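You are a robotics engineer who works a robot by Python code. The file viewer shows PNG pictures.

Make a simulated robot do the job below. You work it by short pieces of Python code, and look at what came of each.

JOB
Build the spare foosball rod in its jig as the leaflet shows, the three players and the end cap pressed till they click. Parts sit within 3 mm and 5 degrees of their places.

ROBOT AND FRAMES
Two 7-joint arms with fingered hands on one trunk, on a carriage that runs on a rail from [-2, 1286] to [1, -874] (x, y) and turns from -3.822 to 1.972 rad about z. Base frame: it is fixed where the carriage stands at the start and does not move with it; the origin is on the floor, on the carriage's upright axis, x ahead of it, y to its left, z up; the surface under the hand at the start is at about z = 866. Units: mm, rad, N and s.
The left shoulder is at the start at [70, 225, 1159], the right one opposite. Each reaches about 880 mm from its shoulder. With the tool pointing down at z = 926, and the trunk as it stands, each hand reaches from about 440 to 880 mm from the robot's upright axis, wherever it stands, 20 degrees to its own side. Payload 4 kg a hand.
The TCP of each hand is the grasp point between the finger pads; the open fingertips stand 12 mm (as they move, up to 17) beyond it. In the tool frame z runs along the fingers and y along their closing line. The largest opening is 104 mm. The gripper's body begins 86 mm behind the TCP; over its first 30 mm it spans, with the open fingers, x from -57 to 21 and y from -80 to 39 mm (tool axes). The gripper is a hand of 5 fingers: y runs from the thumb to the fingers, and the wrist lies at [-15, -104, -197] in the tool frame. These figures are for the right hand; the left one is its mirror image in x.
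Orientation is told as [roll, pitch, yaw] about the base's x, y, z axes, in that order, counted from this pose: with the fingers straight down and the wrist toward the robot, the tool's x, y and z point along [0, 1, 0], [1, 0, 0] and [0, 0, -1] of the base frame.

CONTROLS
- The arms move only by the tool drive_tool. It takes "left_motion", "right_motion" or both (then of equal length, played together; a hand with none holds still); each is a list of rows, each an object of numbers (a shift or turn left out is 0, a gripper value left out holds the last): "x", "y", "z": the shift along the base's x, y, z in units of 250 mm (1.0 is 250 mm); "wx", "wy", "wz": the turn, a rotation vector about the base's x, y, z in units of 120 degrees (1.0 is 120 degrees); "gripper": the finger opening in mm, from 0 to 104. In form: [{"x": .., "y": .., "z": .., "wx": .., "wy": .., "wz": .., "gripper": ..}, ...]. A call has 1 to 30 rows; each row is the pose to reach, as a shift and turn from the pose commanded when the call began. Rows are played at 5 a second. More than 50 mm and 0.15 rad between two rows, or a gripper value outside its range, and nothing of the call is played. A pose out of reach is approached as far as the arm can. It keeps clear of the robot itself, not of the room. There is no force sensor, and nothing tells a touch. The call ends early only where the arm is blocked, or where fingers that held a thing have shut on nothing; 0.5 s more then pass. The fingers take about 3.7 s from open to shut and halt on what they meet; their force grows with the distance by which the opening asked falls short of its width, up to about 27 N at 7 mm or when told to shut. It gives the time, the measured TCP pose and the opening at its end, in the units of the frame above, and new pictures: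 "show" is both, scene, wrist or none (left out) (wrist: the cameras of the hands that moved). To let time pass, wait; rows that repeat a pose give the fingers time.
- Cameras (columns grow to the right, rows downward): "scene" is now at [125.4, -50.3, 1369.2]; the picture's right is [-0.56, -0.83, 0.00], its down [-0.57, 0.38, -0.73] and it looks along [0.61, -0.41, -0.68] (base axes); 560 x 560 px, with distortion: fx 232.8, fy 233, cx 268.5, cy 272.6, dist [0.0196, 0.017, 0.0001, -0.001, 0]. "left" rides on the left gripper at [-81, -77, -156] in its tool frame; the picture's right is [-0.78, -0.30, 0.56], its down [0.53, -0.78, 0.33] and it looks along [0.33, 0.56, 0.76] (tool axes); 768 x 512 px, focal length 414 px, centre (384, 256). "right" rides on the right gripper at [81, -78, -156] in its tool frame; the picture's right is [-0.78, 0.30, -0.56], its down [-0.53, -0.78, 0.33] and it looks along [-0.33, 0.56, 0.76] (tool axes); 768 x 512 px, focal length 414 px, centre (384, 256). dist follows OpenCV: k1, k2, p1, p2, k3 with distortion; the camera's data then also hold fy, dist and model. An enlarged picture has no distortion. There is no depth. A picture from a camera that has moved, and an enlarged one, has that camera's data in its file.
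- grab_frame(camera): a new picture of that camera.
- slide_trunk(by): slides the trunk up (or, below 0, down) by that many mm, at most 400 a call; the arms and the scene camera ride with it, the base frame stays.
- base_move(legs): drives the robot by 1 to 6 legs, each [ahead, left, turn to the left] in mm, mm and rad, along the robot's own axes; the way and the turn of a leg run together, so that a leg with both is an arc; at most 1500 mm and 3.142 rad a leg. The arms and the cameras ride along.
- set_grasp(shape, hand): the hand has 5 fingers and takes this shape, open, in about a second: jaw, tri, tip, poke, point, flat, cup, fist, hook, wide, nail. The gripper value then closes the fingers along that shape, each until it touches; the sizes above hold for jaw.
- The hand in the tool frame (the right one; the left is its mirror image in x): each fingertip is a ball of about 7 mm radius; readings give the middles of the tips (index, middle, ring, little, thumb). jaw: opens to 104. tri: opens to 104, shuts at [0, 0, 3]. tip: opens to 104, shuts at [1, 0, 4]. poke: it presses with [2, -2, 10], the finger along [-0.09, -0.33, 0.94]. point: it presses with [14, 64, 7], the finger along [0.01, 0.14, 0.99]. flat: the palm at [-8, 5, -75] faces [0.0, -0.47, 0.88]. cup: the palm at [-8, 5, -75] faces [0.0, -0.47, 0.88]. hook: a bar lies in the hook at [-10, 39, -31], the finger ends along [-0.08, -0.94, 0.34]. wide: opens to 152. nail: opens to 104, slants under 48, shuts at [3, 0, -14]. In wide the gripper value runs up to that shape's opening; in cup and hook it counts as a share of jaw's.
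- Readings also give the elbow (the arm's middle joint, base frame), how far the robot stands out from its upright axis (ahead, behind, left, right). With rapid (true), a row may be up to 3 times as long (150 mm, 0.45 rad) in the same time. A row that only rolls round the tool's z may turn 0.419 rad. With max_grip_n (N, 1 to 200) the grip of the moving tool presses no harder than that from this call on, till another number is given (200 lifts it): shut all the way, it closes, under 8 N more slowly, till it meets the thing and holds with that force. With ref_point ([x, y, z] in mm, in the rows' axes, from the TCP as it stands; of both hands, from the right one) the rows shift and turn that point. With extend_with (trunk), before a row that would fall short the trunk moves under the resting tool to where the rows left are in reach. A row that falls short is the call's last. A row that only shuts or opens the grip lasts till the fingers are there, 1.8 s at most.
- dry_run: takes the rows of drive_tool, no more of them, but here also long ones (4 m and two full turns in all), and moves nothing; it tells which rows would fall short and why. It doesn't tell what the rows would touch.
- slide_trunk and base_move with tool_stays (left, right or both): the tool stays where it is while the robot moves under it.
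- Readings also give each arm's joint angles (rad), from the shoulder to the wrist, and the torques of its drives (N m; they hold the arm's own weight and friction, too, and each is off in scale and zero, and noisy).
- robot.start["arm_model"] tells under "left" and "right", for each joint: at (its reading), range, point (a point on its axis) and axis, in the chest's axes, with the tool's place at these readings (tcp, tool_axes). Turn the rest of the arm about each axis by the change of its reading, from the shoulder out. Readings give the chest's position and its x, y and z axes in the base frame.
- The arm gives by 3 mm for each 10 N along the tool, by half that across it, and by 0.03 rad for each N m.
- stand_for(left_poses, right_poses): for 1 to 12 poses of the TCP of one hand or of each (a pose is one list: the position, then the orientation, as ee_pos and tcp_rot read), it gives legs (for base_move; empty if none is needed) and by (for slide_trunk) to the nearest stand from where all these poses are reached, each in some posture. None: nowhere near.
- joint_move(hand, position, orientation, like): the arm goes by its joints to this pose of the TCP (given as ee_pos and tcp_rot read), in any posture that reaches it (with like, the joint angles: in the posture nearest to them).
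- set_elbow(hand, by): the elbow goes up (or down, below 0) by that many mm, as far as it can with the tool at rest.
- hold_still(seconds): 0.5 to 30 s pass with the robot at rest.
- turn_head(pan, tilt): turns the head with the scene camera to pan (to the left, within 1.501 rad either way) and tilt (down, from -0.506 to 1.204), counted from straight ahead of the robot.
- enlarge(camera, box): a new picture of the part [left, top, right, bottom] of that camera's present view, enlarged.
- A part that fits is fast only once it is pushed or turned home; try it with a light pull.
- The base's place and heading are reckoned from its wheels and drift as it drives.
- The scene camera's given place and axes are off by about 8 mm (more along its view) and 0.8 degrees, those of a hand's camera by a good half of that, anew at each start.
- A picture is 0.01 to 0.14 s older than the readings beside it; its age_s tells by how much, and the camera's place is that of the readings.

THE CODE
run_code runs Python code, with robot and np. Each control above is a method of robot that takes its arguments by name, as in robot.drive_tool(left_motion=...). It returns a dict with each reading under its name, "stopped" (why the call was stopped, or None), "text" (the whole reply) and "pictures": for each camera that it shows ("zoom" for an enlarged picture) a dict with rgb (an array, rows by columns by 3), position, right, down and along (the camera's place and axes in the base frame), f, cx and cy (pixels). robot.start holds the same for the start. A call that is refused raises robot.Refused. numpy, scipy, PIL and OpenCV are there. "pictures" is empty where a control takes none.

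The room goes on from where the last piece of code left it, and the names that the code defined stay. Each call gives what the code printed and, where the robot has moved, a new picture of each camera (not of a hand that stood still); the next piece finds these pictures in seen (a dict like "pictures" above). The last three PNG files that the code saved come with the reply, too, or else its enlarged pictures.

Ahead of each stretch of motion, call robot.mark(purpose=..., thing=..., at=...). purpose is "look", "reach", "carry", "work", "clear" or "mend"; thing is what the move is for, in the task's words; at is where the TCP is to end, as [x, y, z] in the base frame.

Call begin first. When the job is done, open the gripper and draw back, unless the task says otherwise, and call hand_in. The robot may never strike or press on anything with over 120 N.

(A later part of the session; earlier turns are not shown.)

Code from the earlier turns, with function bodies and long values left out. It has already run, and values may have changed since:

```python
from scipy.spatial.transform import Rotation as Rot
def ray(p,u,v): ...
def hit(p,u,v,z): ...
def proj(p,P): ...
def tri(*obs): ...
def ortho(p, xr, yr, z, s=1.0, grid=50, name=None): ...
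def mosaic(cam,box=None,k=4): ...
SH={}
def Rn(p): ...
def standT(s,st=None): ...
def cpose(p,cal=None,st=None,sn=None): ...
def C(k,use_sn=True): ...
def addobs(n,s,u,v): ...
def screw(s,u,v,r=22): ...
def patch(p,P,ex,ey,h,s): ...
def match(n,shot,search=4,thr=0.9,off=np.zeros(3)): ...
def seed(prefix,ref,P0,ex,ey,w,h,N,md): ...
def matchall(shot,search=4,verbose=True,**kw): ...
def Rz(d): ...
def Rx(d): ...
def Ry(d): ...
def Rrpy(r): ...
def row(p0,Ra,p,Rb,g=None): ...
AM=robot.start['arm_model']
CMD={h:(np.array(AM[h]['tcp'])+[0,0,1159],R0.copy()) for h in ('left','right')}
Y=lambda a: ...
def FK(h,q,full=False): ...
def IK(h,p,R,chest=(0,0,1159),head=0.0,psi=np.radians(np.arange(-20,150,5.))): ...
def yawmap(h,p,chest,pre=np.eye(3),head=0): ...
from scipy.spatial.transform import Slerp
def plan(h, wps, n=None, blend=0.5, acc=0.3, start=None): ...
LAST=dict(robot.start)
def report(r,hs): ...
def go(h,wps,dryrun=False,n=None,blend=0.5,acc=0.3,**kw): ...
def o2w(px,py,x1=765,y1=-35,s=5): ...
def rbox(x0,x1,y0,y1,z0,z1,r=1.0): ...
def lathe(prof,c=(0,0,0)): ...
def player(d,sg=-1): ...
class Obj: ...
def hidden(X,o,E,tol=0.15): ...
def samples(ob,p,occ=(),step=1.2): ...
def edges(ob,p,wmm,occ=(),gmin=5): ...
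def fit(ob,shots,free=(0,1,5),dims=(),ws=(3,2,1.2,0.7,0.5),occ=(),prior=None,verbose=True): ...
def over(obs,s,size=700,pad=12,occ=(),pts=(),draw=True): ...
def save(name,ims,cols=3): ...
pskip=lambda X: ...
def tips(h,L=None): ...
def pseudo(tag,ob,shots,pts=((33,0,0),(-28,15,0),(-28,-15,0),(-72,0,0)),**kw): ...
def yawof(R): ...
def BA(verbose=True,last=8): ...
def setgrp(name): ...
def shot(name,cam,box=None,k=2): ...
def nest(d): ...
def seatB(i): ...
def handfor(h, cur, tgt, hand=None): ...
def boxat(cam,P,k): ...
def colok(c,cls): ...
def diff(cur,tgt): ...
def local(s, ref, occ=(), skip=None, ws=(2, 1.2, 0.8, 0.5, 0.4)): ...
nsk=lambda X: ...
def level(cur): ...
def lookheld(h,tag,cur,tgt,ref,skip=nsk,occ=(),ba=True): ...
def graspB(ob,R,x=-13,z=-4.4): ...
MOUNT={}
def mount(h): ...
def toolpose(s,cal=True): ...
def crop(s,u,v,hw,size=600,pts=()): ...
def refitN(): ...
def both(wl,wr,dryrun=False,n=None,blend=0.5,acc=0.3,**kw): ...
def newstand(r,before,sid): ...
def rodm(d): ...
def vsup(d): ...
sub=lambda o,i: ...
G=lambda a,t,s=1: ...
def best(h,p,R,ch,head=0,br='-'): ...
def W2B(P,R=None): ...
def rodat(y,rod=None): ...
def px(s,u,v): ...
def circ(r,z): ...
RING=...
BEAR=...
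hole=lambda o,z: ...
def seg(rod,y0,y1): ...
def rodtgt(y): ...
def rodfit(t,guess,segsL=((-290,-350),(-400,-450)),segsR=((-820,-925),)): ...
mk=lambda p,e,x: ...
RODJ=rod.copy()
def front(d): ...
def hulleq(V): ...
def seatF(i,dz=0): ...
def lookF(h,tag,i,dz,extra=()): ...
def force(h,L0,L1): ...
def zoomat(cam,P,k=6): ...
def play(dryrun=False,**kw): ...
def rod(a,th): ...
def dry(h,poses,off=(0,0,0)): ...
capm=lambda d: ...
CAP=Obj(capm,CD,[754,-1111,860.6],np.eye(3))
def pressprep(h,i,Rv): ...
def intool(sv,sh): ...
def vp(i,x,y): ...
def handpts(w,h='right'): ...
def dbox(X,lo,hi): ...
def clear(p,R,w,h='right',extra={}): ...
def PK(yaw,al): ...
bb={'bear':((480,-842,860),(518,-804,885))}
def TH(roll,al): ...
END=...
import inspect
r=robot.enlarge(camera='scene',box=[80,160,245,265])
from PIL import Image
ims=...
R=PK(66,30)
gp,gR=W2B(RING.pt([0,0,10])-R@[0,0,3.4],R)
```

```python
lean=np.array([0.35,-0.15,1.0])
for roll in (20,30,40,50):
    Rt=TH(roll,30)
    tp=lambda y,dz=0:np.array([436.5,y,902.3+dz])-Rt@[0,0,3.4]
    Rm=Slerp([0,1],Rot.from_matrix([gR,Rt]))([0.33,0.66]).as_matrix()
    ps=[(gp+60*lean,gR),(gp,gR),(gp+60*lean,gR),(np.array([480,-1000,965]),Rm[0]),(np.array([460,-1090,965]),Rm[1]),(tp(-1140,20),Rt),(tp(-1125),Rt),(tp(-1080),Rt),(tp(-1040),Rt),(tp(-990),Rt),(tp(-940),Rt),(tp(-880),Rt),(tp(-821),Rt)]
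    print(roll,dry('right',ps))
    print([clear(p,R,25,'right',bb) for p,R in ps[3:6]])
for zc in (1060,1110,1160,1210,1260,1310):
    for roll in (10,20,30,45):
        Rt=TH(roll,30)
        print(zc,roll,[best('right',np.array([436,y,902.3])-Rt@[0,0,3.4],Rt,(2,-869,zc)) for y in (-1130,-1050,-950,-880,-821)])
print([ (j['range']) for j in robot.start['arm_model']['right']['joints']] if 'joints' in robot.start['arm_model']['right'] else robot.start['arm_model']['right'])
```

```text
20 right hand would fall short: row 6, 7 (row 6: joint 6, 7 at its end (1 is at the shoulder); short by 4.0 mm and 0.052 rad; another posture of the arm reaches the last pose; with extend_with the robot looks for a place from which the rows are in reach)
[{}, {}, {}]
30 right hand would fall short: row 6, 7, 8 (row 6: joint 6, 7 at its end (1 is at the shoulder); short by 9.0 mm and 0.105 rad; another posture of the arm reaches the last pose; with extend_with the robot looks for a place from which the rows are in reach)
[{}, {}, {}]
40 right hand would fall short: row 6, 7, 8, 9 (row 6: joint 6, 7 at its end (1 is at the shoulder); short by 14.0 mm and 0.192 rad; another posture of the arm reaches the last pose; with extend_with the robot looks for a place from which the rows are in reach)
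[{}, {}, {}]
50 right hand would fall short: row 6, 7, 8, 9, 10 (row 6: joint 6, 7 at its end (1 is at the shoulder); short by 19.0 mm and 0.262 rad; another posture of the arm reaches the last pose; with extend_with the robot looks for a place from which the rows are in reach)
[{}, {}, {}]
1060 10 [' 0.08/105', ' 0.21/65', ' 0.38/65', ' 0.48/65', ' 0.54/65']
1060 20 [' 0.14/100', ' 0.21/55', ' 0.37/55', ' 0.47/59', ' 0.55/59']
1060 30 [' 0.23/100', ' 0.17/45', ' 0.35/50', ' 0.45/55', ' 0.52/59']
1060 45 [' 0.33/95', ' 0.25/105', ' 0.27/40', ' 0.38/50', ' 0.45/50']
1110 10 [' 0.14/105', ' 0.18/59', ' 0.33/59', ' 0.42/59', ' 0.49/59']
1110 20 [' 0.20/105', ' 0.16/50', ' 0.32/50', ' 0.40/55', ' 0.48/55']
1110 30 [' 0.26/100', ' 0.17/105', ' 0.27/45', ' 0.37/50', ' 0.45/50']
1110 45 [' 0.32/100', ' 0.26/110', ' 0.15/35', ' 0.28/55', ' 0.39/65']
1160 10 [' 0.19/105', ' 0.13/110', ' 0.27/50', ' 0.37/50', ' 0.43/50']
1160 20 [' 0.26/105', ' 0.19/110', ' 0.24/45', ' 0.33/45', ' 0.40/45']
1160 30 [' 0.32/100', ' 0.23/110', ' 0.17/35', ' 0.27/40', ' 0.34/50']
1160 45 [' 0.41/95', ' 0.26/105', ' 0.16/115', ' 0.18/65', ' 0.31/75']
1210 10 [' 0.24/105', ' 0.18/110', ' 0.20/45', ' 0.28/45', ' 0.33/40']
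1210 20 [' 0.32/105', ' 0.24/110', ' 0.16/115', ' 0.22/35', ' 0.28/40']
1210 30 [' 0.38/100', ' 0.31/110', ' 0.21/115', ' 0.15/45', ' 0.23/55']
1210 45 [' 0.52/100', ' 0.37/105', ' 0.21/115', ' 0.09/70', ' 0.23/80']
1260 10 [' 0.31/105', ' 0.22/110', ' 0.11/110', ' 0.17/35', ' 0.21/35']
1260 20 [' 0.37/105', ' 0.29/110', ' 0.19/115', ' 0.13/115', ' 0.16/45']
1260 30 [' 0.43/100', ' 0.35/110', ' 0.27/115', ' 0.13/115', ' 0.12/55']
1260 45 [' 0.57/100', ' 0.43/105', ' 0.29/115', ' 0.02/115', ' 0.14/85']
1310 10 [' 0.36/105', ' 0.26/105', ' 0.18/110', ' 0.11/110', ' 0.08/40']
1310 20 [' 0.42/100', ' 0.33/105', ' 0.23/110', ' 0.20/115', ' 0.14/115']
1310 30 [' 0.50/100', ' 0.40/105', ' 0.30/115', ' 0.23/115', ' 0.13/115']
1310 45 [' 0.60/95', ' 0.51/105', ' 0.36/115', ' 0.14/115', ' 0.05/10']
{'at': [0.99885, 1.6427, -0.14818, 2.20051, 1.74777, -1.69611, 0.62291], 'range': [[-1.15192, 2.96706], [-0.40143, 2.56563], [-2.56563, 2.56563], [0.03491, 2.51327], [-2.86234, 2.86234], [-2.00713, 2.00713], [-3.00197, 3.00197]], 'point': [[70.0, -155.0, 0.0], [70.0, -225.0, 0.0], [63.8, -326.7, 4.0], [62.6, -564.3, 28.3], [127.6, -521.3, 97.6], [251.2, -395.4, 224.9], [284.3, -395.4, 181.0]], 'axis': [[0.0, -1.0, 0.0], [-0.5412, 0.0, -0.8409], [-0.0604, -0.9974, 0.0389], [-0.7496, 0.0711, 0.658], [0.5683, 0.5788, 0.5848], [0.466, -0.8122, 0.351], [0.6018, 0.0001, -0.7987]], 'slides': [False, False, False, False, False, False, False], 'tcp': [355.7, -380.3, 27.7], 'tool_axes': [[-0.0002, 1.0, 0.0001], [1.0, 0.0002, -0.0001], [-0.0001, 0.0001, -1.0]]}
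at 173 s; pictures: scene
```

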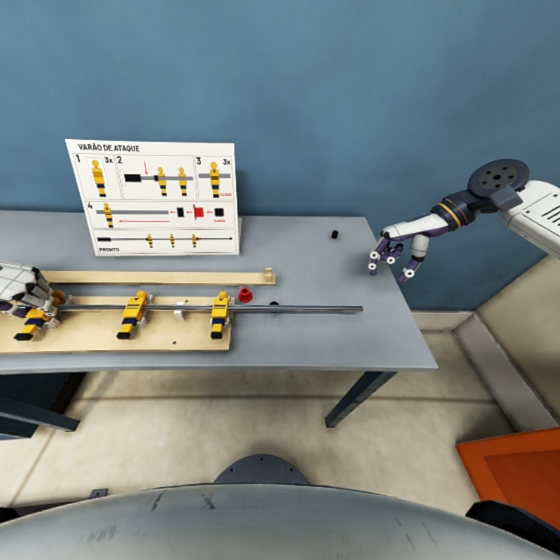

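```python
print(LAST['right_joint angles'],LAST['right_elbow'],LAST['chest position'])
ch=(2,-869,1160)
for roll in (0,20,40,60):
    Rt=TH(roll,30);o=IK('right',np.array([436,-1125,902.3])-Rt@[0,0,3.4],Rt,np.array(ch,float))
    print('roll',roll)
    for i in range(8,29,3): print('  ',round(o['psi'][i]),o['-'][0][i].round(2),o['-'][1][i].round(2),o['elbow'][i].round())
o=IK('right',gp,gR,np.array(ch,float))
for i in range(8,29,3): print('  ',round(o['psi'][i]),o['-'][0][i].round(2),o['-'][1][i].round(2),o['elbow'][i].round())
# index side down alternatives
for nm,ob,hh in (('ring',RING,10),('bear',BEAR,15),('cap',CAP,13)):
  for al in (-50,-55):
    for yaw in range(-120,121,20):
        R=PK(yaw,al);p=ob.pt([0,0,hh])-R@[0,0,3.4]
        c=clear(p,R,36,'right',bb if nm!='bear' else {})
        if min(c.values())>-3: print(nm,al,yaw,c,best('right',p,R,ch))
for al in (-45,-50,-55):
  for roll in (-20,0,20):
    Rt=Ry(-roll)@Rx(90)@PK(0,al)
    print(al,roll,np.round(Rt.T,2).tolist(),[ (clear(np.array([436,y,902.3])-Rt@[0,0,3.4],Rt,25),best('right',np.array([436,y,902.3])-Rt@[0,0,3.4],Rt,ch)) for y in (-1125,-950,-821)])
```

```text
[1.215, 1.103, -1.121, 1.566, 2.196, -1.489, -0.552] [229.9, -1385.4, 1109.9] [1.9, -868.0, 1162.4]
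roll 0
   20 [ 0.53  0.51 -0.01  1.41  1.85 -2.42 -2.69] -0.42 [  238. -1260.   913.]
   35 [ 0.55  0.67 -0.23  1.41  1.99 -2.26 -2.77] -0.25 [  229. -1303.   941.]
   50 [ 0.63  0.83 -0.49  1.41  2.13 -2.1  -2.87] -0.1 [  225. -1338.   979.]
   65 [ 0.79  0.96 -0.81  1.41  2.27 -1.96 -2.99] 0.01 [  228. -1364.  1023.]
   80 [ 1.05  1.05 -1.24  1.41  2.43 -1.84 -3.12] -0.11 [  237. -1379.  1072.]
   95 [ 1.38  1.06 -1.73  1.41  2.59 -1.74  3.02] -0.02 [  252. -1381.  1122.]
   110 [ 1.68  1.   -2.19  1.41  2.77 -1.66  2.87] 0.1 [  271. -1371.  1169.]
roll 20
   20 [ 0.42  0.54  0.07  1.63  1.7  -2.32 -2.97] -0.31 [  208. -1271.   903.]
   35 [ 0.42  0.73 -0.11  1.63  1.84 -2.13 -3.02] -0.12 [  195. -1319.   935.]
   50 [ 0.49  0.91 -0.34  1.63  1.99 -1.94 -3.09] -0.09 [  189. -1358.   979.]
   65 [ 0.65  1.07 -0.67  1.63  2.13 -1.77  3.09] -0.09 [  190. -1386.  1031.]
   80 [ 0.99  1.19 -1.16  1.63  2.29 -1.61  2.98] 0.03 [  198. -1402.  1087.]
   95 [ 1.5   1.2  -1.82  1.63  2.47 -1.48  2.83] 0.17 [  212. -1404.  1145.]
   110 [ 1.89  1.11 -2.37  1.63  2.67 -1.37  2.67] 0.19 [  233. -1392.  1199.]
roll 40
   20 [ 0.28  0.56  0.18  1.84  1.57 -2.17  3.03] -0.16 [  169. -1277.   890.]
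   35 [ 0.25  0.76  0.03  1.84  1.71 -1.96  3.01] -0.01 [  152. -1329.   927.]
   50 [ 0.27  0.96 -0.15  1.84  1.85 -1.75  2.97] 0.03 [  143. -1371.   975.]
   65 [ 0.38  1.15 -0.42  1.84  2.   -1.55  2.89] 0.11 [  143. -1402.  1033.]
   80 [ 0.77  1.31 -0.95  1.84  2.16 -1.36  2.79] 0.21 [  152. -1419.  1095.]
   95 [ 1.63  1.34 -1.95  1.84  2.35 -1.2   2.65] 0.35 [  168. -1421.  1158.]
   110 [-0.99  1.94  0.52  1.84  2.58 -1.06  2.46] 0.16 [  192. -1408.  1217.]
roll 60
   20 [ 0.1   0.54  0.3   2.    1.46 -1.98  2.74] 0.03 [  121. -1275.   876.]
   35 [ 0.04  0.75  0.19  2.    1.59 -1.75  2.75] 0.26 [  101. -1329.   915.]
   50 [-0.    0.96  0.07  2.    1.72 -1.53  2.73] 0.27 [   92. -1374.   967.]
   65 [ 0.    1.18 -0.08  2.    1.86 -1.3   2.68] 0.33 [   92. -1407.  1028.]
   80 [ 0.19  1.39 -0.41  2.    2.03 -1.09  2.59] 0.41 [  103. -1427.  1094.]
   95 [ 1.8   1.47 -2.17  2.    2.24 -0.9   2.44] 0.39 [  124. -1431.  1161.]
   110 [-0.72  1.86  0.2   2.    2.52 -0.75  2.22] 0.34 [  153. -1419.  1223.]
   20 [ 0.54  0.16 -0.33  1.68  1.17 -1.8  -0.24] 0.21 [  262. -1143.   882.]
   35 [ 0.62  0.34 -0.53  1.68  1.34 -1.61 -0.18] 0.4 [  276. -1197.   907.]
   50 [ 0.75  0.49 -0.76  1.68  1.51 -1.41 -0.15] 0.6 [  291. -1241.   945.]
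   65 [ 0.92  0.61 -1.03  1.68  1.68 -1.21 -0.15] 0.8 [  308. -1274.   993.]
   80 [ 1.14  0.68 -1.34  1.68  1.87 -1.01 -0.2 ] 0.83 [  326. -1292.  1048.]
   95 [ 1.38  0.69 -1.68  1.68  2.1  -0.83 -0.3 ] 0.76 [  342. -1295.  1107.]
   110 [ 1.61  0.64 -2.    1.68  2.41 -0.68 -0.48] 0.46 [  356. -1282.  1164.]
ring -50 -120 {'table': 1.9, 'post': 5.0, 'rod': 10.0, 'bear': 24.8} -0.11/115
ring -50 -100 {'table': 1.9, 'post': 8.6, 'rod': 20.2, 'bear': 14.7} -0.23/115
ring -50 -80 {'table': 1.9, 'post': 10.6, 'rod': 22.6, 'leaf': 22.2, 'bear': 6.2} -0.26/115
ring -50 -60 {'table': 1.9, 'rack': 17.4, 'post': 2.1, 'rod': 13.1, 'bear': 5.4} -0.24/115
ring -50 -40 {'table': 1.9, 'rack': 20.7, 'post': 6.1, 'rod': 0.3, 'board': 20.0, 'pl3': 17.7, 'bear': 17.5} -0.21/115
ring -50 20 {'table': 1.9, 'rod': -1.0, 'board': 22.8, 'pl3': 14.6, 'bear': 3.8}  0.22/20
ring -55 -120 {'table': 1.8, 'rack': 21.2, 'post': -0.5, 'rod': 12.4} -0.18/115
ring -55 -100 {'table': 1.8, 'post': 2.0, 'rod': 23.5, 'bear': 14.7} -0.31/115
ring -55 -80 {'table': 1.8, 'post': 4.1, 'rod': 23.2, 'leaf': 11.7, 'bear': 4.5} -0.32/115
ring -55 -40 {'table': 1.8, 'rack': 5.2, 'post': 1.8, 'rod': 2.7, 'board': 8.0, 'pl3': 10.9, 'bear': 12.8} -0.25/115
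bear -50 -120 {'table': 6.7, 'rack': 8.0, 'post': 3.1, 'board': 11.2, 'leaf': 11.8}    .   
bear -55 -120 {'table': 6.7, 'rack': 6.8, 'post': -2.6, 'board': 11.2, 'leaf': -1.7}    .   
cap -50 -40 {'table': 3.9}    .   
cap -50 -20 {'table': 3.9}    .   
cap -50 0 {'table': 3.9}  0.62/105
cap -50 20 {'table': 3.9}  0.81/100
cap -50 40 {'table': 3.9}  1.02/85
cap -50 60 {'table': 3.9}  1.08/70
cap -50 80 {'table': 3.9}  1.19/80
cap -50 100 {'table': 3.9}  0.91/40
cap -50 120 {'table': 3.9}  0.40/29
cap -55 -40 {'table': 3.9}    .   
cap -55 -20 {'table': 3.9}    .   
cap -55 0 {'table': 3.9}  0.58/100
cap -55 20 {'table': 3.9}  0.77/100
cap -55 40 {'table': 3.9}  1.01/85
cap -55 60 {'table': 3.9}  1.05/65
cap -55 80 {'table': 3.9}  1.15/70
cap -55 100 {'table': 3.9}  0.83/40
cap -55 120 {'table': 3.9}  0.35/25
-45 -20 [[0.24, 0.71, 0.66], [0.94, -0.0, -0.34], [-0.24, 0.71, -0.66]] [({'rod': 16.5}, ' 0.45/35'), ({'rod': -7.8}, ' 0.28/20'), ({'rod': -7.8, 'board': 25.0, 'pl3': 22.8}, ' 0.36/25')]
-45 0 [[0.0, 0.71, 0.71], [1.0, -0.0, 0.0], [0.0, 0.71, -0.71]] [({'rod': 16.6}, ' 0.34/10'), ({'rod': -8.1}, ' 0.15/10'), ({'rod': -8.1, 'pl3': 22.8}, ' 0.23/10')]
-45 20 [[-0.24, 0.71, 0.66], [0.94, -0.0, 0.34], [0.24, 0.71, -0.66]] [({'rod': 16.8}, ' 0.31/10'), ({'rod': -8.2}, ' 0.12/10'), ({'rod': -8.2, 'board': 24.3, 'pl3': 22.8}, ' 0.20/10')]
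-50 -20 [[0.22, 0.77, 0.6], [0.94, -0.0, -0.34], [-0.26, 0.64, -0.72]] [({'rod': 16.5}, ' 0.43/35'), ({'rod': -2.6}, ' 0.28/25'), ({'rod': -2.6, 'board': 25.0, 'pl3': 22.8}, ' 0.37/35')]
-50 0 [[0.0, 0.77, 0.64], [1.0, -0.0, 0.0], [0.0, 0.64, -0.77]] [({'rod': 16.6}, ' 0.30/10'), ({'rod': -2.8}, ' 0.13/10'), ({'rod': -2.8, 'pl3': 22.8}, ' 0.23/10')]
-50 20 [[-0.22, 0.77, 0.6], [0.94, -0.0, 0.34], [0.26, 0.64, -0.72]] [({'rod': 16.8}, ' 0.25/10'), ({'rod': -2.9}, ' 0.08/10'), ({'rod': -2.9, 'board': 24.3, 'pl3': 22.8}, ' 0.19/10')]
-55 -20 [[0.2, 0.82, 0.54], [0.94, -0.0, -0.34], [-0.28, 0.57, -0.77]] [({'rod': 16.4}, ' 0.42/40'), ({'rod': 2.3}, ' 0.29/35'), ({'rod': 2.3, 'board': 25.0, 'pl3': 22.7}, ' 0.40/50')]
-55 0 [[0.0, 0.82, 0.57], [1.0, -0.0, 0.0], [0.0, 0.57, -0.82]] [({'rod': 16.6}, ' 0.26/10'), ({'rod': 2.1}, ' 0.12/10'), ({'rod': 2.1, 'pl3': 22.7}, ' 0.24/10')]
-55 20 [[-0.2, 0.82, 0.54], [0.94, -0.0, 0.34], [0.28, 0.57, -0.77]] [({'rod': 16.7}, ' 0.20/10'), ({'rod': 2.0}, ' 0.05/10'), ({'rod': 2.0, 'board': 24.3, 'pl3': 22.7}, ' 0.18/10')]
at 173 s; pictures: none, as the robot has not moved
```

```python
def qat(p,R,psi=70,ch=ch,head=0.):
    o=IK('right',p,R,np.array(ch,float),head,np.radians([psi]));return o['-'][0][0]
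for roll in (45,55,62):
    Rt=TH(roll,30)
    tp=lambda y,dz=0:np.array([436.5,y,902.3+dz])-Rt@[0,0,3.4]
    print('roll',roll)
    for y in (-1125,-1050,-980,-930,-880,-821):
        print('  ',y,[qat(tp(y),Rt,s).round(2).tolist() for s in (40,65,90)])
```

```text
roll 45
   -1125 [[0.2, 0.83, 0.02, 1.88, 1.73, -1.84, 2.94], [0.3, 1.17, -0.34, 1.88, 1.96, -1.49, 2.84], [1.31, 1.39, -1.59, 1.88, 2.25, -1.18, 2.65]]
   -1050 [[0.27, 0.75, -0.14, 1.99, 1.65, -1.75, 3.1], [0.47, 1.08, -0.55, 1.99, 1.88, -1.38, 3.03], [1.3, 1.27, -1.58, 1.99, 2.16, -1.04, 2.86]]
   -980 [[0.36, 0.65, -0.31, 2.05, 1.55, -1.68, -3.03], [0.62, 0.97, -0.74, 2.05, 1.77, -1.3, -3.07], [1.29, 1.12, -1.57, 2.05, 2.04, -0.94, 3.08]]
   -930 [[0.43, 0.57, -0.43, 2.07, 1.47, -1.64, -2.94], [0.72, 0.86, -0.86, 2.07, 1.68, -1.25, -2.94], [1.29, 0.99, -1.57, 2.07, 1.94, -0.88, -3.04]]
   -880 [[0.49, 0.48, -0.54, 2.05, 1.39, -1.6, -2.85], [0.79, 0.74, -0.96, 2.05, 1.59, -1.22, -2.82], [1.29, 0.85, -1.57, 2.05, 1.83, -0.84, -2.88]]
   -821 [[0.55, 0.36, -0.66, 2.01, 1.28, -1.57, -2.77], [0.86, 0.59, -1.06, 2.01, 1.49, -1.19, -2.7], [1.29, 0.68, -1.57, 2.01, 1.72, -0.82, -2.71]]
roll 55
   -1125 [[0.08, 0.83, 0.11, 1.96, 1.66, -1.73, 2.81], [0.1, 1.18, -0.17, 1.96, 1.9, -1.37, 2.73], [1.19, 1.45, -1.49, 1.96, 2.19, -1.04, 2.55]]
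   -1050 [[0.17, 0.75, -0.07, 2.08, 1.57, -1.65, 2.98], [0.32, 1.11, -0.44, 2.08, 1.78, -1.27, 2.95], [1.23, 1.33, -1.54, 2.08, 2.05, -0.91, 2.8]]
   -980 [[0.28, 0.67, -0.26, 2.14, 1.45, -1.59, -3.14], [0.53, 1.0, -0.68, 2.14, 1.64, -1.2, -3.13], [1.25, 1.17, -1.56, 2.14, 1.88, -0.82, 3.07]]
   -930 [[0.35, 0.59, -0.4, 2.15, 1.35, -1.56, -3.03], [0.64, 0.89, -0.83, 2.15, 1.53, -1.17, -2.98], [1.26, 1.03, -1.57, 2.15, 1.74, -0.78, -3.01]]
   -880 [[0.43, 0.49, -0.54, 2.14, 1.25, -1.54, -2.94], [0.74, 0.77, -0.95, 2.14, 1.42, -1.15, -2.85], [1.26, 0.88, -1.58, 2.14, 1.6, -0.76, -2.82]]
   -821 [[0.5, 0.37, -0.67, 2.1, 1.14, -1.51, -2.84], [0.82, 0.61, -1.06, 2.1, 1.31, -1.15, -2.71], [1.27, 0.7, -1.58, 2.1, 1.46, -0.77, -2.62]]
roll 62
   -1125 [[0.0, 0.82, 0.17, 2.01, 1.63, -1.65, 2.72], [-0.03, 1.18, -0.06, 2.01, 1.85, -1.28, 2.65], [0.94, 1.49, -1.27, 2.01, 2.15, -0.93, 2.48]]
   -1050 [[0.09, 0.75, -0.02, 2.13, 1.51, -1.58, 2.89], [0.21, 1.12, -0.35, 2.13, 1.71, -1.19, 2.88], [1.15, 1.37, -1.49, 2.13, 1.97, -0.81, 2.76]]
   -980 [[0.21, 0.67, -0.23, 2.19, 1.37, -1.53, 3.06], [0.45, 1.01, -0.64, 2.19, 1.54, -1.13, 3.11], [1.21, 1.2, -1.55, 2.19, 1.75, -0.73, 3.07]]
   -930 [[0.29, 0.6, -0.39, 2.21, 1.27, -1.5, -3.11], [0.59, 0.91, -0.81, 2.21, 1.42, -1.11, -3.01], [1.23, 1.06, -1.57, 2.21, 1.57, -0.71, -2.98]]
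   -880 [[0.37, 0.51, -0.53, 2.2, 1.16, -1.48, -3.01], [0.69, 0.79, -0.95, 2.2, 1.3, -1.11, -2.87], [1.24, 0.9, -1.58, 2.2, 1.41, -0.72, -2.76]]
   -821 [[0.46, 0.38, -0.68, 2.15, 1.03, -1.46, -2.9], [0.78, 0.62, -1.07, 2.15, 1.17, -1.11, -2.72], [1.25, 0.71, -1.59, 2.15, 1.26, -0.74, -2.55]]
at 173 s; pictures: none, as the robot has not moved
```

```python
rgR=np.array(AM['right']['range'])
def mgq(q): return np.minimum(q-rgR[:,0],rgR[:,1]-q).min()
for y in (-1125,-1050,-950,-821):
    print('y',y)
    for al in (25,30,40,50,65,80,100):
        s=''
        for roll in (-10,0,15,30,45,55,62):
            Rt=TH(roll,al);p=np.array([436.5,y,902.3])-Rt@[0,0,3.4];q=qat(p,Rt,75);c=clear(p,Rt,24)
            s+=' | %5.2f %5.2f m%5.2f c%3.0f'%(q[5],q[6],mgq(q),min(c.values()))
        print('  al',al,s)
```

```text
y -1125
  al 25  | -1.99 -3.03 m-0.03 c -6 | -1.89  3.14 m-0.14 c  9 | -1.74  2.98 m 0.02 c 17 | -1.58  2.83 m 0.18 c 17 | -1.40  2.67 m 0.33 c 15 | -1.28  2.56 m 0.44 c  9 | -1.19  2.48 m 0.52 c  6
  al 30  | -1.98 -2.97 m 0.03 c 10 | -1.88 -3.07 m-0.07 c 17 | -1.72  3.06 m-0.06 c 17 | -1.55  2.92 m 0.08 c 17 | -1.36  2.78 m 0.22 c 16 | -1.23  2.68 m 0.33 c 11 | -1.14  2.60 m 0.40 c  7
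  al 40  | -1.97 -2.84 m 0.03 c 17 | -1.86 -2.92 m 0.08 c 17 | -1.69 -3.04 m-0.04 c 17 | -1.50  3.13 m-0.13 c 17 | -1.30  3.01 m-0.01 c 16 | -1.16  2.93 m 0.07 c 15 | -1.06  2.86 m 0.14 c 10
  al 50  | -1.99 -2.71 m 0.02 c 17 | -1.87 -2.77 m 0.14 c 17 | -1.68 -2.86 m 0.15 c 17 | -1.49 -2.94 m 0.07 c 17 | -1.28 -3.02 m-0.01 c 16 | -1.14 -3.07 m-0.07 c 16 | -1.03 -3.11 m-0.11 c 13
  al 65  | -2.04 -2.51 m-0.03 c 17 | -1.92 -2.54 m 0.09 c 17 | -1.73 -2.57 m 0.27 c 17 | -1.55 -2.60 m 0.40 c 16 | -1.35 -2.62 m 0.28 c 16 | -1.22 -2.63 m 0.18 c 16 | -1.11 -2.63 m 0.12 c 16
  al 80  | -2.13 -2.31 m-0.12 c 17 | -2.01 -2.31 m-0.01 c 17 | -1.85 -2.30 m 0.16 c 17 | -1.69 -2.27 m 0.32 c 16 | -1.53 -2.24 m 0.20 c 16 | -1.43 -2.22 m 0.09 c 16 | -1.35 -2.21 m 0.03 c 16
  al 100  | -2.29 -2.07 m-0.28 c 17 | -2.19 -2.03 m-0.19 c 17 | -2.06 -1.97 m-0.06 c 16 | -1.95 -1.91 m 0.06 c 16 | -1.86 -1.84 m 0.15 c 16 | -1.81 -1.80 m 0.10 c 16 | -1.77 -1.78 m 0.03 c 16
y -1050
  al 25  | -1.81 -2.94 m 0.07 c -6 | -1.73 -3.04 m-0.03 c  4 | -1.59  3.11 m-0.11 c  4 | -1.44  2.98 m 0.02 c  4 | -1.27  2.86 m 0.15 c  4 | -1.15  2.77 m 0.23 c  4 | -1.07  2.71 m 0.29 c  4
  al 30  | -1.81 -2.86 m 0.14 c  4 | -1.72 -2.96 m 0.05 c  4 | -1.57 -3.08 m-0.08 c  4 | -1.41  3.09 m-0.09 c  4 | -1.24  2.98 m 0.02 c  4 | -1.12  2.90 m 0.10 c  4 | -1.03  2.85 m 0.15 c  4
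  al 40  | -1.83 -2.72 m 0.18 c  4 | -1.72 -2.79 m 0.21 c  4 | -1.56 -2.88 m 0.12 c  4 | -1.39 -2.96 m 0.04 c  4 | -1.22 -3.04 m-0.04 c  4 | -1.09 -3.09 m-0.09 c  4 | -1.00 -3.12 m-0.12 c  4
  al 50  | -1.86 -2.58 m 0.15 c  4 | -1.75 -2.62 m 0.26 c  4 | -1.58 -2.68 m 0.32 c  4 | -1.42 -2.73 m 0.28 c  4 | -1.24 -2.76 m 0.24 c  4 | -1.12 -2.78 m 0.22 c  4 | -1.04 -2.79 m 0.17 c  4
  al 65  | -1.94 -2.36 m 0.07 c  4 | -1.83 -2.38 m 0.18 c  4 | -1.67 -2.39 m 0.33 c  4 | -1.52 -2.38 m 0.42 c  4 | -1.38 -2.36 m 0.23 c  4 | -1.29 -2.34 m 0.12 c  4 | -1.22 -2.33 m 0.06 c  4
  al 80  | -2.05 -2.16 m-0.05 c  4 | -1.95 -2.15 m 0.05 c  4 | -1.82 -2.11 m 0.19 c  4 | -1.70 -2.07 m 0.30 c  4 | -1.61 -2.01 m 0.19 c  4 | -1.56 -1.98 m 0.08 c  4 | -1.52 -1.96 m 0.02 c  4
  al 100  | -2.24 -1.93 m-0.23 c  4 | -2.16 -1.88 m-0.15 c  4 | -2.05 -1.81 m-0.05 c  4 | -1.99 -1.72 m 0.02 c  4 | -1.95 -1.65 m 0.06 c  4 | -1.94 -1.61 m 0.07 c  4 | -1.93 -1.60 m 0.08 c  4
y -950
  al 25  | -1.61 -2.84 m 0.16 c -6 | -1.53 -2.91 m 0.09 c  4 | -1.40 -3.01 m-0.01 c  4 | -1.27 -3.10 m-0.09 c  4 | -1.13  3.12 m-0.12 c  4 | -1.03  3.08 m-0.07 c  4 | -0.96  3.05 m-0.05 c  4
  al 30  | -1.62 -2.76 m 0.25 c  4 | -1.53 -2.82 m 0.18 c  4 | -1.40 -2.90 m 0.10 c  4 | -1.26 -2.97 m 0.03 c  4 | -1.12 -3.02 m-0.02 c  4 | -1.02 -3.05 m-0.05 c  4 | -0.96 -3.06 m-0.06 c  4
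  al 40  | -1.65 -2.59 m 0.36 c  4 | -1.56 -2.64 m 0.36 c  4 | -1.42 -2.69 m 0.32 c  4 | -1.28 -2.71 m 0.29 c  4 | -1.15 -2.72 m 0.28 c  4 | -1.07 -2.73 m 0.27 c  4 | -1.01 -2.72 m 0.21 c  4
  al 50  | -1.71 -2.44 m 0.30 c  4 | -1.61 -2.46 m 0.39 c  4 | -1.48 -2.47 m 0.53 c  4 | -1.35 -2.46 m 0.47 c  4 | -1.24 -2.44 m 0.30 c  4 | -1.17 -2.42 m 0.20 c  4 | -1.13 -2.41 m 0.14 c  4
  al 65  | -1.82 -2.22 m 0.18 c  4 | -1.73 -2.21 m 0.28 c  4 | -1.61 -2.18 m 0.40 c  4 | -1.52 -2.13 m 0.44 c  4 | -1.45 -2.07 m 0.25 c  4 | -1.42 -2.04 m 0.15 c  4 | -1.41 -2.02 m 0.09 c  4
  al 80  | -1.97 -2.03 m 0.04 c  4 | -1.88 -1.99 m 0.12 c  4 | -1.79 -1.93 m 0.22 c  4 | -1.73 -1.85 m 0.28 c  4 | -1.71 -1.78 m 0.27 c  4 | -1.71 -1.74 m 0.17 c  4 | -1.72 -1.73 m 0.11 c  4
  al 100  | -2.18 -1.82 m-0.18 c  4 | -2.11 -1.76 m-0.10 c  4 | -2.04 -1.66 m-0.03 c  4 | -2.01 -1.56 m-0.00 c  4 | -2.02 -1.48 m-0.01 c  4 | -2.04 -1.44 m-0.03 c  4 | -2.06 -1.43 m-0.05 c  4
y -821
  al 25  | -1.40 -2.75 m 0.26 c -6 | -1.33 -2.79 m 0.21 c  4 | -1.22 -2.83 m 0.17 c  4 | -1.11 -2.85 m 0.15 c  4 | -1.02 -2.85 m 0.15 c  4 | -0.96 -2.83 m 0.17 c  4 | -0.92 -2.82 m 0.18 c  4
  al 30  | -1.42 -2.65 m 0.35 c  4 | -1.35 -2.69 m 0.31 c  4 | -1.23 -2.71 m 0.29 c  4 | -1.13 -2.71 m 0.29 c  4 | -1.04 -2.69 m 0.31 c  4 | -1.00 -2.67 m 0.33 c  4 | -0.97 -2.65 m 0.35 c  4
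  al 40  | -1.48 -2.48 m 0.52 c  4 | -1.40 -2.49 m 0.51 c  4 | -1.29 -2.48 m 0.52 c  4 | -1.20 -2.45 m 0.55 c  4 | -1.14 -2.40 m 0.45 c  4 | -1.11 -2.37 m 0.36 c  4 | -1.10 -2.35 m 0.30 c  4
  al 50  | -1.57 -2.32 m 0.44 c  4 | -1.49 -2.31 m 0.52 c  4 | -1.38 -2.27 m 0.62 c  4 | -1.31 -2.21 m 0.59 c  4 | -1.28 -2.15 m 0.42 c  4 | -1.27 -2.12 m 0.33 c  4 | -1.27 -2.10 m 0.27 c  4
  al 65  | -1.72 -2.12 m 0.28 c  4 | -1.64 -2.08 m 0.36 c  4 | -1.56 -2.01 m 0.45 c  4 | -1.52 -1.93 m 0.49 c  4 | -1.53 -1.85 m 0.44 c  4 | -1.55 -1.82 m 0.34 c  4 | -1.56 -1.81 m 0.29 c  4
  al 80  | -1.90 -1.96 m 0.11 c  4 | -1.83 -1.90 m 0.18 c  4 | -1.76 -1.80 m 0.25 c  4 | -1.74 -1.71 m 0.27 c  4 | -1.77 -1.63 m 0.24 c  4 | -1.80 -1.60 m 0.21 c -1 | -1.82 -1.59 m 0.18 c -7
  al 100  | -2.14 -1.82 m-0.14 c  4 | -2.07 -1.73 m-0.06 c  4 | -2.01 -1.61 m-0.00 c  3 | -2.00 -1.49 m 0.01 c -6 | -2.03 -1.41 m-0.02 c-10 | -2.06 -1.37 m-0.05 c-13 | -2.09 -1.36 m-0.08 c-16
at 173 s; pictures: none, as the robot has not moved
```

```python
for nm,ob,hh,w,yaws in (('ring',RING,10,35,(45,50,55,60,65)),('bear',BEAR,15,35,(30,40,50,60,70,80,90)),('cap',CAP,13,33,(-20,0,20,40,60,90,120,150))):
  for al in (35,40,44):
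    for yaw in yaws:
        R=PK(yaw,al);p=ob.pt([0,0,hh])-R@[0,0,3.4]
        c=clear(p,R,w,'right',bb if nm=='ring' else {})
        if min(c.values())>-2: print(nm,al,yaw,c,best('right',p,R,ch))
for al in (35,40,44):
  for roll in (-8,0,8):
    R=PK(55,al);g_=RING.pt([0,0,10])-R@[0,0,3.4]
    Rt=TH(roll,al)
    tp=lambda y,dz=0:np.array([436.5,y,902.3+dz])-Rt@[0,0,3.4]
    Rm=Slerp([0,1],Rot.from_matrix([R,Rt]))([0.33,0.66]).as_matrix()
    ps=[(g_+60*lean,R),(g_,R),(g_+60*lean,R),(np.array([480,-1000,955]),Rm[0]),(np.array([460,-1090,955]),Rm[1]),(tp(-1125,20),Rt),(tp(-1125),Rt),(tp(-1140),Rt),(tp(-1160),Rt),(tp(-1080),Rt),(tp(-1040),Rt),(tp(-990),Rt),(tp(-940),Rt),(tp(-880),Rt),(tp(-821),Rt)]
    print(al,roll,dry('right',ps))
```

```text
ring 35 50 {'table': 1.9, 'rack': 18.5, 'post': 19.2, 'rod': -0.3}  0.71/50
ring 35 55 {'table': 1.9, 'rack': 16.6, 'post': 14.5, 'rod': 3.1}  0.77/55
ring 35 60 {'table': 1.9, 'rack': 15.7, 'post': 9.7, 'rod': 6.3, 'bear': 24.6}  0.83/65
ring 35 65 {'table': 1.9, 'rack': 15.1, 'post': 5.7, 'rod': 9.4, 'bear': 22.5}  0.88/75
ring 40 45 {'table': 1.9, 'rack': 19.0, 'post': 20.5, 'rod': -1.3}  0.71/45
ring 40 50 {'table': 1.9, 'rack': 15.8, 'post': 17.4, 'rod': 1.9}  0.77/55
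ring 40 55 {'table': 1.9, 'rack': 13.5, 'post': 14.2, 'rod': 5.3}  0.83/59
ring 40 60 {'table': 1.9, 'rack': 12.4, 'post': 8.7, 'rod': 8.4}  0.89/70
ring 40 65 {'table': 1.9, 'rack': 11.9, 'post': 3.7, 'rod': 11.5, 'bear': 23.0}  0.88/75
ring 44 45 {'table': 1.9, 'rack': 17.6, 'post': 19.7, 'rod': 0.4}  0.75/45
ring 44 50 {'table': 1.9, 'rack': 14.1, 'post': 16.0, 'rod': 3.7}  0.81/55
ring 44 55 {'table': 1.9, 'rack': 11.5, 'post': 13.1, 'rod': 7.0}  0.87/65
ring 44 60 {'table': 1.9, 'rack': 10.1, 'post': 8.8, 'rod': 10.1}  0.89/70
ring 44 65 {'table': 1.9, 'rack': 9.4, 'post': 3.1, 'rod': 13.0, 'bear': 23.5}  0.81/70
bear 35 60 {'table': 6.8, 'rack': 11.6, 'post': 2.4, 'board': 11.7}  0.89/85
bear 35 70 {'table': 6.8, 'rack': 11.6, 'post': 11.8, 'board': 7.5, 'pl3': 22.7}  0.80/80
bear 35 80 {'table': 6.8, 'rack': 11.6, 'post': 14.4, 'board': 3.3, 'pl3': 18.7}  0.71/85
bear 35 90 {'table': 6.8, 'rack': 11.6, 'post': 10.3, 'board': -0.7, 'pl3': 15.2}  0.62/85
bear 40 60 {'table': 6.8, 'rack': 6.1, 'post': -0.3, 'board': 11.6}  0.86/80
bear 40 70 {'table': 6.8, 'rack': 6.1, 'post': 9.7, 'board': 7.5, 'pl3': 22.7}  0.77/80
bear 40 80 {'table': 6.8, 'rack': 6.1, 'post': 10.1, 'board': 3.3, 'pl3': 18.7}  0.68/80
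bear 40 90 {'table': 6.8, 'rack': 6.1, 'post': 7.0, 'board': -0.7, 'pl3': 15.2}  0.56/85
bear 44 70 {'table': 6.7, 'rack': 1.6, 'post': 8.7, 'board': 7.4, 'pl3': 22.7}  0.75/75
bear 44 80 {'table': 6.7, 'rack': 1.6, 'post': 6.7, 'board': 3.3, 'pl3': 18.7}  0.65/80
bear 44 90 {'table': 6.7, 'rack': 1.6, 'post': 4.3, 'board': -0.7, 'pl3': 15.2}  0.50/90
cap 35 -20 {'table': 4.0}  1.16/80
cap 35 0 {'table': 4.0}  0.92/45
cap 35 20 {'table': 4.0}  0.25/10
cap 35 40 {'table': 4.0}    .   
cap 35 60 {'table': 4.0, 'wall': 13.2}    .   
cap 40 -20 {'table': 4.0}  1.18/80
cap 40 0 {'table': 4.0}  0.87/35
cap 40 20 {'table': 4.0}    .   
cap 40 40 {'table': 4.0}    .   
cap 40 60 {'table': 4.0, 'wall': 1.9}    .   
cap 44 -20 {'table': 4.0}  1.19/80
cap 44 0 {'table': 4.0}  0.83/29
cap 44 20 {'table': 4.0}    .   
cap 44 40 {'table': 4.0}    .   
35 -8 every row is in reach
35 0 every row is in reach
35 8 every row is in reach
40 -8 every row is in reach
40 0 every row is in reach
40 8 every row is in reach
44 -8 every row is in reach
44 0 every row is in reach
44 8 every row is in reach
at 173 s; pictures: scene
```

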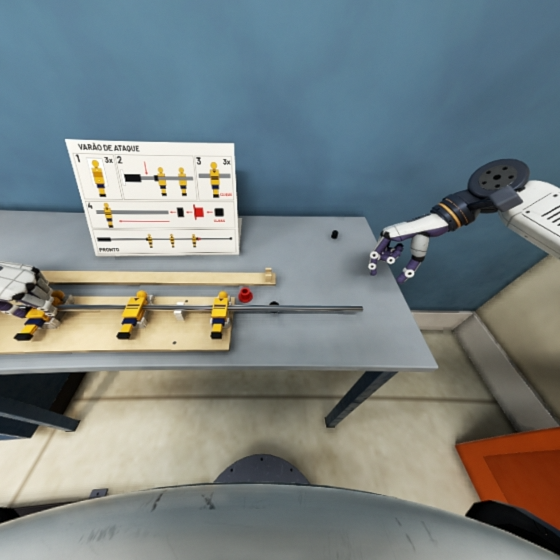

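```python
def camat(h,p,R):
    m,Rm=MOUNT[h];T=R@Rm;return p+R@m,T
def pix(h,p,R,X):
    o,T=camat(h,p,R);v=(np.asarray(X,float)-o)@T;return (np.array([384,256])+414*v[:2]/v[2]).round(),round(v[2])
print(pix('left',*CMD['left'],CAP.pt([0,0,12])),pix('left',*CMD['left'],END.p))
for p in ((400,-420,1000),(400,-520,1000),(400,-600,1000),(400,-660,1000)):
    for yaw in (-90,-75,-60):
        for t in (0,15,25):
            R=Rx(-t)@Y(yaw);p=np.array(p,float)
            print(p,yaw,t,pix('left',p,R,END.p),pix('left',p,R,(436,-800,902)),camat('left',p,R)[0].round(),best('left',p,R,ch))
```

```text
(array([130.,  71.]), 728) (array([232., -90.]), 597)
[ 400. -420. 1000.] -90 0 (array([273., -23.]), 653) (array([312.,  78.]), 486) [ 319. -343. 1155.]  0.51/85
[ 400. -420. 1000.] -90 15 (array([349.,  67.]), 758) (array([368., 143.]), 537) [ 319. -305. 1130.]  0.37/75
[ 400. -420. 1000.] -90 25 (array([390., 119.]), 806) (array([401., 183.]), 558) [ 319. -284. 1108.]  0.29/70
[ 400. -420. 1000.] -75 0 (array([ 361., -115.]), 586) (array([378.,  18.]), 451) [ 302. -366. 1155.]  0.59/80
[ 400. -420. 1000.] -75 15 (array([424.,   3.]), 696) (array([425.,  98.]), 506) [ 302. -328. 1136.]  0.48/70
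[ 400. -420. 1000.] -75 25 (array([456.,  69.]), 751) (array([450., 147.]), 531) [ 302. -306. 1118.]  0.40/65
[ 400. -420. 1000.] -60 0 (array([ 479., -218.]), 498) (array([463., -39.]), 402) [ 292. -393. 1155.]  0.68/75
[ 400. -420. 1000.] -60 15 (array([522., -59.]), 614) (array([495.,  60.]), 463) [ 292. -354. 1143.]  0.55/59
[ 400. -420. 1000.] -60 25 (array([541.,  25.]), 676) (array([510., 118.]), 493) [ 292. -330. 1130.]  0.51/59
[ 400. -520. 1000.] -90 0 (array([284.,   4.]), 598) (array([331., 130.]), 430) [ 319. -443. 1155.]  0.58/75
[ 400. -520. 1000.] -90 15 (array([354.,  87.]), 684) (array([379., 184.]), 464) [ 319. -405. 1130.]  0.51/70
[ 400. -520. 1000.] -90 25 (array([393., 136.]), 724) (array([407., 219.]), 476) [ 319. -384. 1108.]  0.45/59
[ 400. -520. 1000.] -75 0 (array([365., -78.]), 541) (array([386.,  82.]), 406) [ 302. -466. 1155.]  0.52/59
[ 400. -520. 1000.] -75 15 (array([424.,  29.]), 633) (array([425., 147.]), 442) [ 302. -428. 1136.]  0.61/65
[ 400. -520. 1000.] -75 25 (array([454.,  89.]), 678) (array([446., 189.]), 458) [ 302. -406. 1118.]  0.55/55
[ 400. -520. 1000.] -60 0 (array([ 474., -166.]), 466) (array([455.,  40.]), 371) [ 292. -493. 1155.]  0.42/50
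[ 400. -520. 1000.] -60 15 (array([514., -26.]), 564) (array([481., 118.]), 413) [ 292. -454. 1143.]  0.53/50
[ 400. -520. 1000.] -60 25 (array([532.,  50.]), 616) (array([494., 167.]), 433) [ 292. -430. 1130.]  0.60/50
[ 400. -600. 1000.] -90 0 (array([293.,  31.]), 553) (array([350., 182.]), 386) [ 319. -523. 1155.]  0.46/59
[ 400. -600. 1000.] -90 15 (array([359., 106.]), 626) (array([389., 228.]), 405) [ 319. -485. 1130.]  0.53/59
[ 400. -600. 1000.] -90 25 (array([395., 152.]), 658) (array([413., 259.]), 410) [ 319. -464. 1108.]  0.57/55
[ 400. -600. 1000.] -75 0 (array([370., -43.]), 505) (array([394., 145.]), 370) [ 302. -546. 1155.]  0.37/50
[ 400. -600. 1000.] -75 15 (array([424.,  53.]), 582) (array([425., 199.]), 392) [ 302. -508. 1136.]  0.44/45
[ 400. -600. 1000.] -75 25 (array([453., 109.]), 619) (array([442., 235.]), 400) [ 302. -486. 1118.]  0.50/40
[ 400. -600. 1000.] -60 0 (array([ 469., -120.]), 441) (array([447., 115.]), 346) [ 292. -573. 1155.]  0.27/40
[ 400. -600. 1000.] -60 15 (array([507.,   4.]), 524) (array([468., 176.]), 373) [ 292. -534. 1143.]  0.35/29
[ 400. -600. 1000.] -60 25 (array([524.,  74.]), 567) (array([477., 217.]), 384) [ 292. -510. 1130.]  0.41/29
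[ 400. -660. 1000.] -90 0 (array([302.,  53.]), 520) (array([368., 230.]), 352) [ 319. -583. 1155.]  0.39/55
[ 400. -660. 1000.] -90 15 (array([363., 123.]), 581) (array([400., 270.]), 361) [ 319. -545. 1130.]  0.43/45
[ 400. -660. 1000.] -90 25 (array([397., 166.]), 608) (array([419., 298.]), 360) [ 319. -524. 1108.]  0.47/40
[ 400. -660. 1000.] -75 0 (array([373., -14.]), 478) (array([401., 201.]), 342) [ 302. -606. 1155.]  0.29/45
[ 400. -660. 1000.] -75 15 (array([424.,  74.]), 544) (array([425., 247.]), 354) [ 302. -568. 1136.]  0.34/35
[ 400. -660. 1000.] -75 25 (array([451., 127.]), 576) (array([438., 279.]), 356) [ 302. -546. 1118.]  0.39/29
[ 400. -660. 1000.] -60 0 (array([465., -81.]), 422) (array([441., 178.]), 327) [ 292. -633. 1155.]  0.20/35
[ 400. -660. 1000.] -60 15 (array([501.,  30.]), 494) (array([455., 229.]), 343) [ 292. -594. 1143.]  0.25/25
[ 400. -660. 1000.] -60 25 (array([517.,  94.]), 531) (array([462., 264.]), 348) [ 292. -570. 1130.]  0.29/20
at 173 s; pictures: none, as the robot has not moved
```

```python
AL=38
R=PK(60.5,AL);gp,gR=W2B(RING.pt([0,0,9.7])-R@[0,0,3.4],R);print(gp)
def minclear(ps,h='right',extra={}):
    out={}
    for p,R,g in ps:
        for k,v in clear(p,R,g,h,extra).items(): out[k]=min(out.get(k,99),v)
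    return out
for lx in (0.3,0.45,0.6):
  for ly in (0,-0.2,-0.4):
    ln=np.array([lx,ly,1.]);print(lx,ly,minclear([(gp+ln*d,gR,35) for d in range(0,70,3)],'right',bb))
lean=np.array([0.45,-0.25,1.])
wr=[(gp+70*lean+[0,-10,0],gR,35,36),(gp+20*lean,gR,35,12)]
lp,lR=np.array([400,-540,978.]),Rx(-12)@Y(-90)
wl=[(CMD['left'][0]+[0,0,32],None,41,10),(lp,lR,41,24)]
n=max(len(plan('left',wl)),len(plan('right',wr)))
print(n,minclear(plan('right',wr,n),'right',bb))
for (a,_,_),(b,_,_) in zip(plan('left',wl,n),plan('right',wr,n)): print(a.round(1),b.round(1))
print(both(wl,wr,True))
```

```text
[ 463.87 -898.97  873.08]
0.3 0 {'table': 1.6, 'rack': 13.2, 'post': 7.6, 'rod': 7.2, 'bear': 24.0}
0.3 -0.2 {'table': 1.6, 'rack': 13.2, 'post': 7.6, 'rod': 7.2, 'bear': 24.0}
0.3 -0.4 {'table': 1.6, 'rack': 13.2, 'post': 7.6, 'rod': 7.2, 'bear': 24.0}
0.45 0 {'table': 1.6, 'rack': 13.2, 'post': 6.6, 'rod': 8.2, 'bear': 24.0}
0.45 -0.2 {'table': 1.6, 'rack': 13.2, 'post': 7.6, 'rod': 8.2, 'bear': 24.0}
0.45 -0.4 {'table': 1.6, 'rack': 13.2, 'post': 7.6, 'rod': 8.2, 'bear': 24.0}
0.6 0 {'table': 1.6, 'rack': 13.2, 'post': 4.4, 'rod': 8.2, 'bear': 24.0}
0.6 -0.2 {'table': 1.6, 'rack': 13.2, 'post': 7.1, 'rod': 8.2, 'bear': 24.0}
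0.6 -0.4 {'table': 1.6, 'rack': 13.2, 'post': 7.6, 'rod': 8.2, 'bear': 24.0}
15 {'rod': 10.2, 'post': 9.7, 'table': 21.6}
[ 413.7 -392.7  914.4] [  471.1 -1131.8   984.1]
[ 413.7 -392.7  917.7] [  472.8 -1117.5   981.2]
[ 413.7 -392.7  923.2] [  475.6 -1093.8   976.5]
[ 413.7 -392.7  930.9] [  479.4 -1061.6   970. ]
[ 413.7 -393.4  939.3] [  483.3 -1028.3   963.4]
[ 412.9 -401.2  946.3] [ 487.3 -994.9  956.7]
[ 411.3 -419.1  951.2] [ 491.2 -961.7  950.1]
[ 409.4 -439.   955.6] [ 493.6 -933.6  942.9]
[ 407.6 -459.   960. ] [ 491.2 -922.6  933.9]
[ 405.7 -479.   964.5] [ 486.9 -918.   924.3]
[ 403.8 -499.   968.9] [ 482.6 -913.7  914.7]
[ 402.2 -516.9  972.9] [ 478.4 -909.5  905.4]
[ 401.  -529.7  975.7] [ 475.3 -906.4  898.6]
[ 400.2 -537.4  977.4] [ 473.5 -904.6  894.4]
[ 400. -540.  978.] [ 472.9 -904.   893.1]
15 rows
every row is in reach
left fingertips at the last pose, as now bent (base frame): [[400.0, -567.0, 980.0], [409.0, -526.0, 1024.0], [425.0, -521.0, 1033.0], [436.0, -518.0, 1039.0], [400.0, -513.0, 969.0]]
right fingertips at the last pose, as now bent (base frame): [[484.0, -879.0, 890.0], [502.0, -925.0, 925.0], [516.0, -937.0, 921.0], [527.0, -944.0, 920.0], [458.0, -927.0, 891.0]]
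at 173 s; pictures: scene
```

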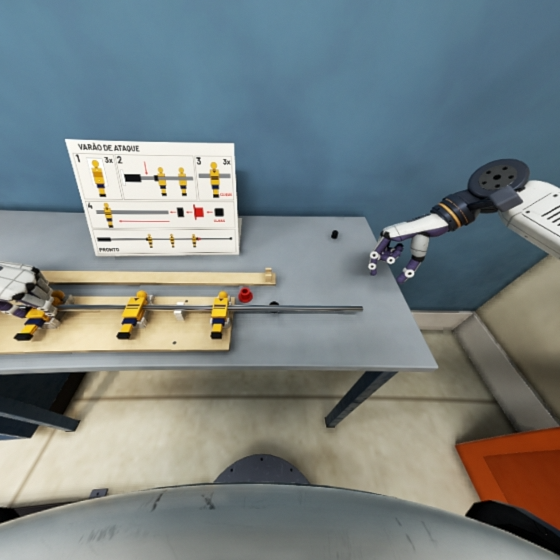

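```python
robot.mark(purpose='reach',thing='black bumper ring',at=gp.tolist())
both(wl,wr)
shot('r56','right',None,2);shot('s56','scene',boxat('scene',RING.pt([0,0,20]),6),6);shot('l56','left',None,2)
matchall('r56',4,thr=0.9);matchall('l56',4,thr=0.9);BA(False)
q=RING.copy();fit(q,['r56','s56'],(0,1,2),occ=[RODJ]);diff(q,RING)
tt=tips('right');print(tt[[0,4]],toolpose('r56')[0])
save('a.png',[over([q],s,800,35,occ=[RODJ],pts=[(tt[0],7),(tt[4],8.5)]) for s in ('r56','s56')])
```

```text
15 rows
left t 176.3 pos [400.0, -540.1, 978.5] err [-0.  -0.1  0.5] rot err [4.44 0.98 1.59] grip 42.4
  q [1.393, 1.522, -1.422, 1.88, 2.377, -1.286, -1.347] tau [8.49, -0.61, 7.15, 1.49, 0.84, 0.23, 0.0] elbow [106.3, -306.5, 1156.2] chest [1.8, -868.1, 1162.5]
  tips [[-0.2, 27.4, 2.3], [8.5, -4.6, -46.7], [24.2, -7.4, -55.9], [36.1, -9.1, -61.6], [0.0, -27.8, 2.5]]
right t 176.3 pos [474.0, -903.9, 893.1] err [1.13 0.07 0.02] rot err [ 2.5  -1.67 -1.32] grip 35.1
  q [1.101, 0.693, -1.269, 1.627, 1.965, -1.044, -0.155] tau [22.56, 2.06, 6.71, 2.37, 0.64, 0.43, 0.04] elbow [317.0, -1293.8, 1042.5] chest [1.8, -868.1, 1162.5]
  tips [[-0.6, 25.8, 3.9], [-9.1, -4.3, -46.5], [-24.4, -6.8, -55.1], [-36.2, -7.7, -61.7], [0.4, -26.6, 3.0]]
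left joints allow a turn about the tool's z of [2.269, -3.665]
right joints allow a turn about the tool's z of [3.491, -1.571]
r56 lf 2 [ 2.09 -0.16  0.99] [0.08 0.02 0.  ]
r56 scr 1 [ 2.48 -0.34  0.98] [0. 0. 0.]
l56 scr 1 [-0.92 -0.3   0.99] [0. 0. 0.]
p [ 461.71 -898.49  860.51] rpy [0. 0. 0.] n [62, 45] med 0.06 sd [0.08 0.12 0.19] {}
part - target [-0.09  0.14 -0.19] rot [0. 0. 0.]
[[ 485.05 -880.5   889.73]
 [ 459.   -925.97  890.9 ]] [ 472.65 -905.04  893.45]
at 176 s; pictures: scene, right, left, a.png
```

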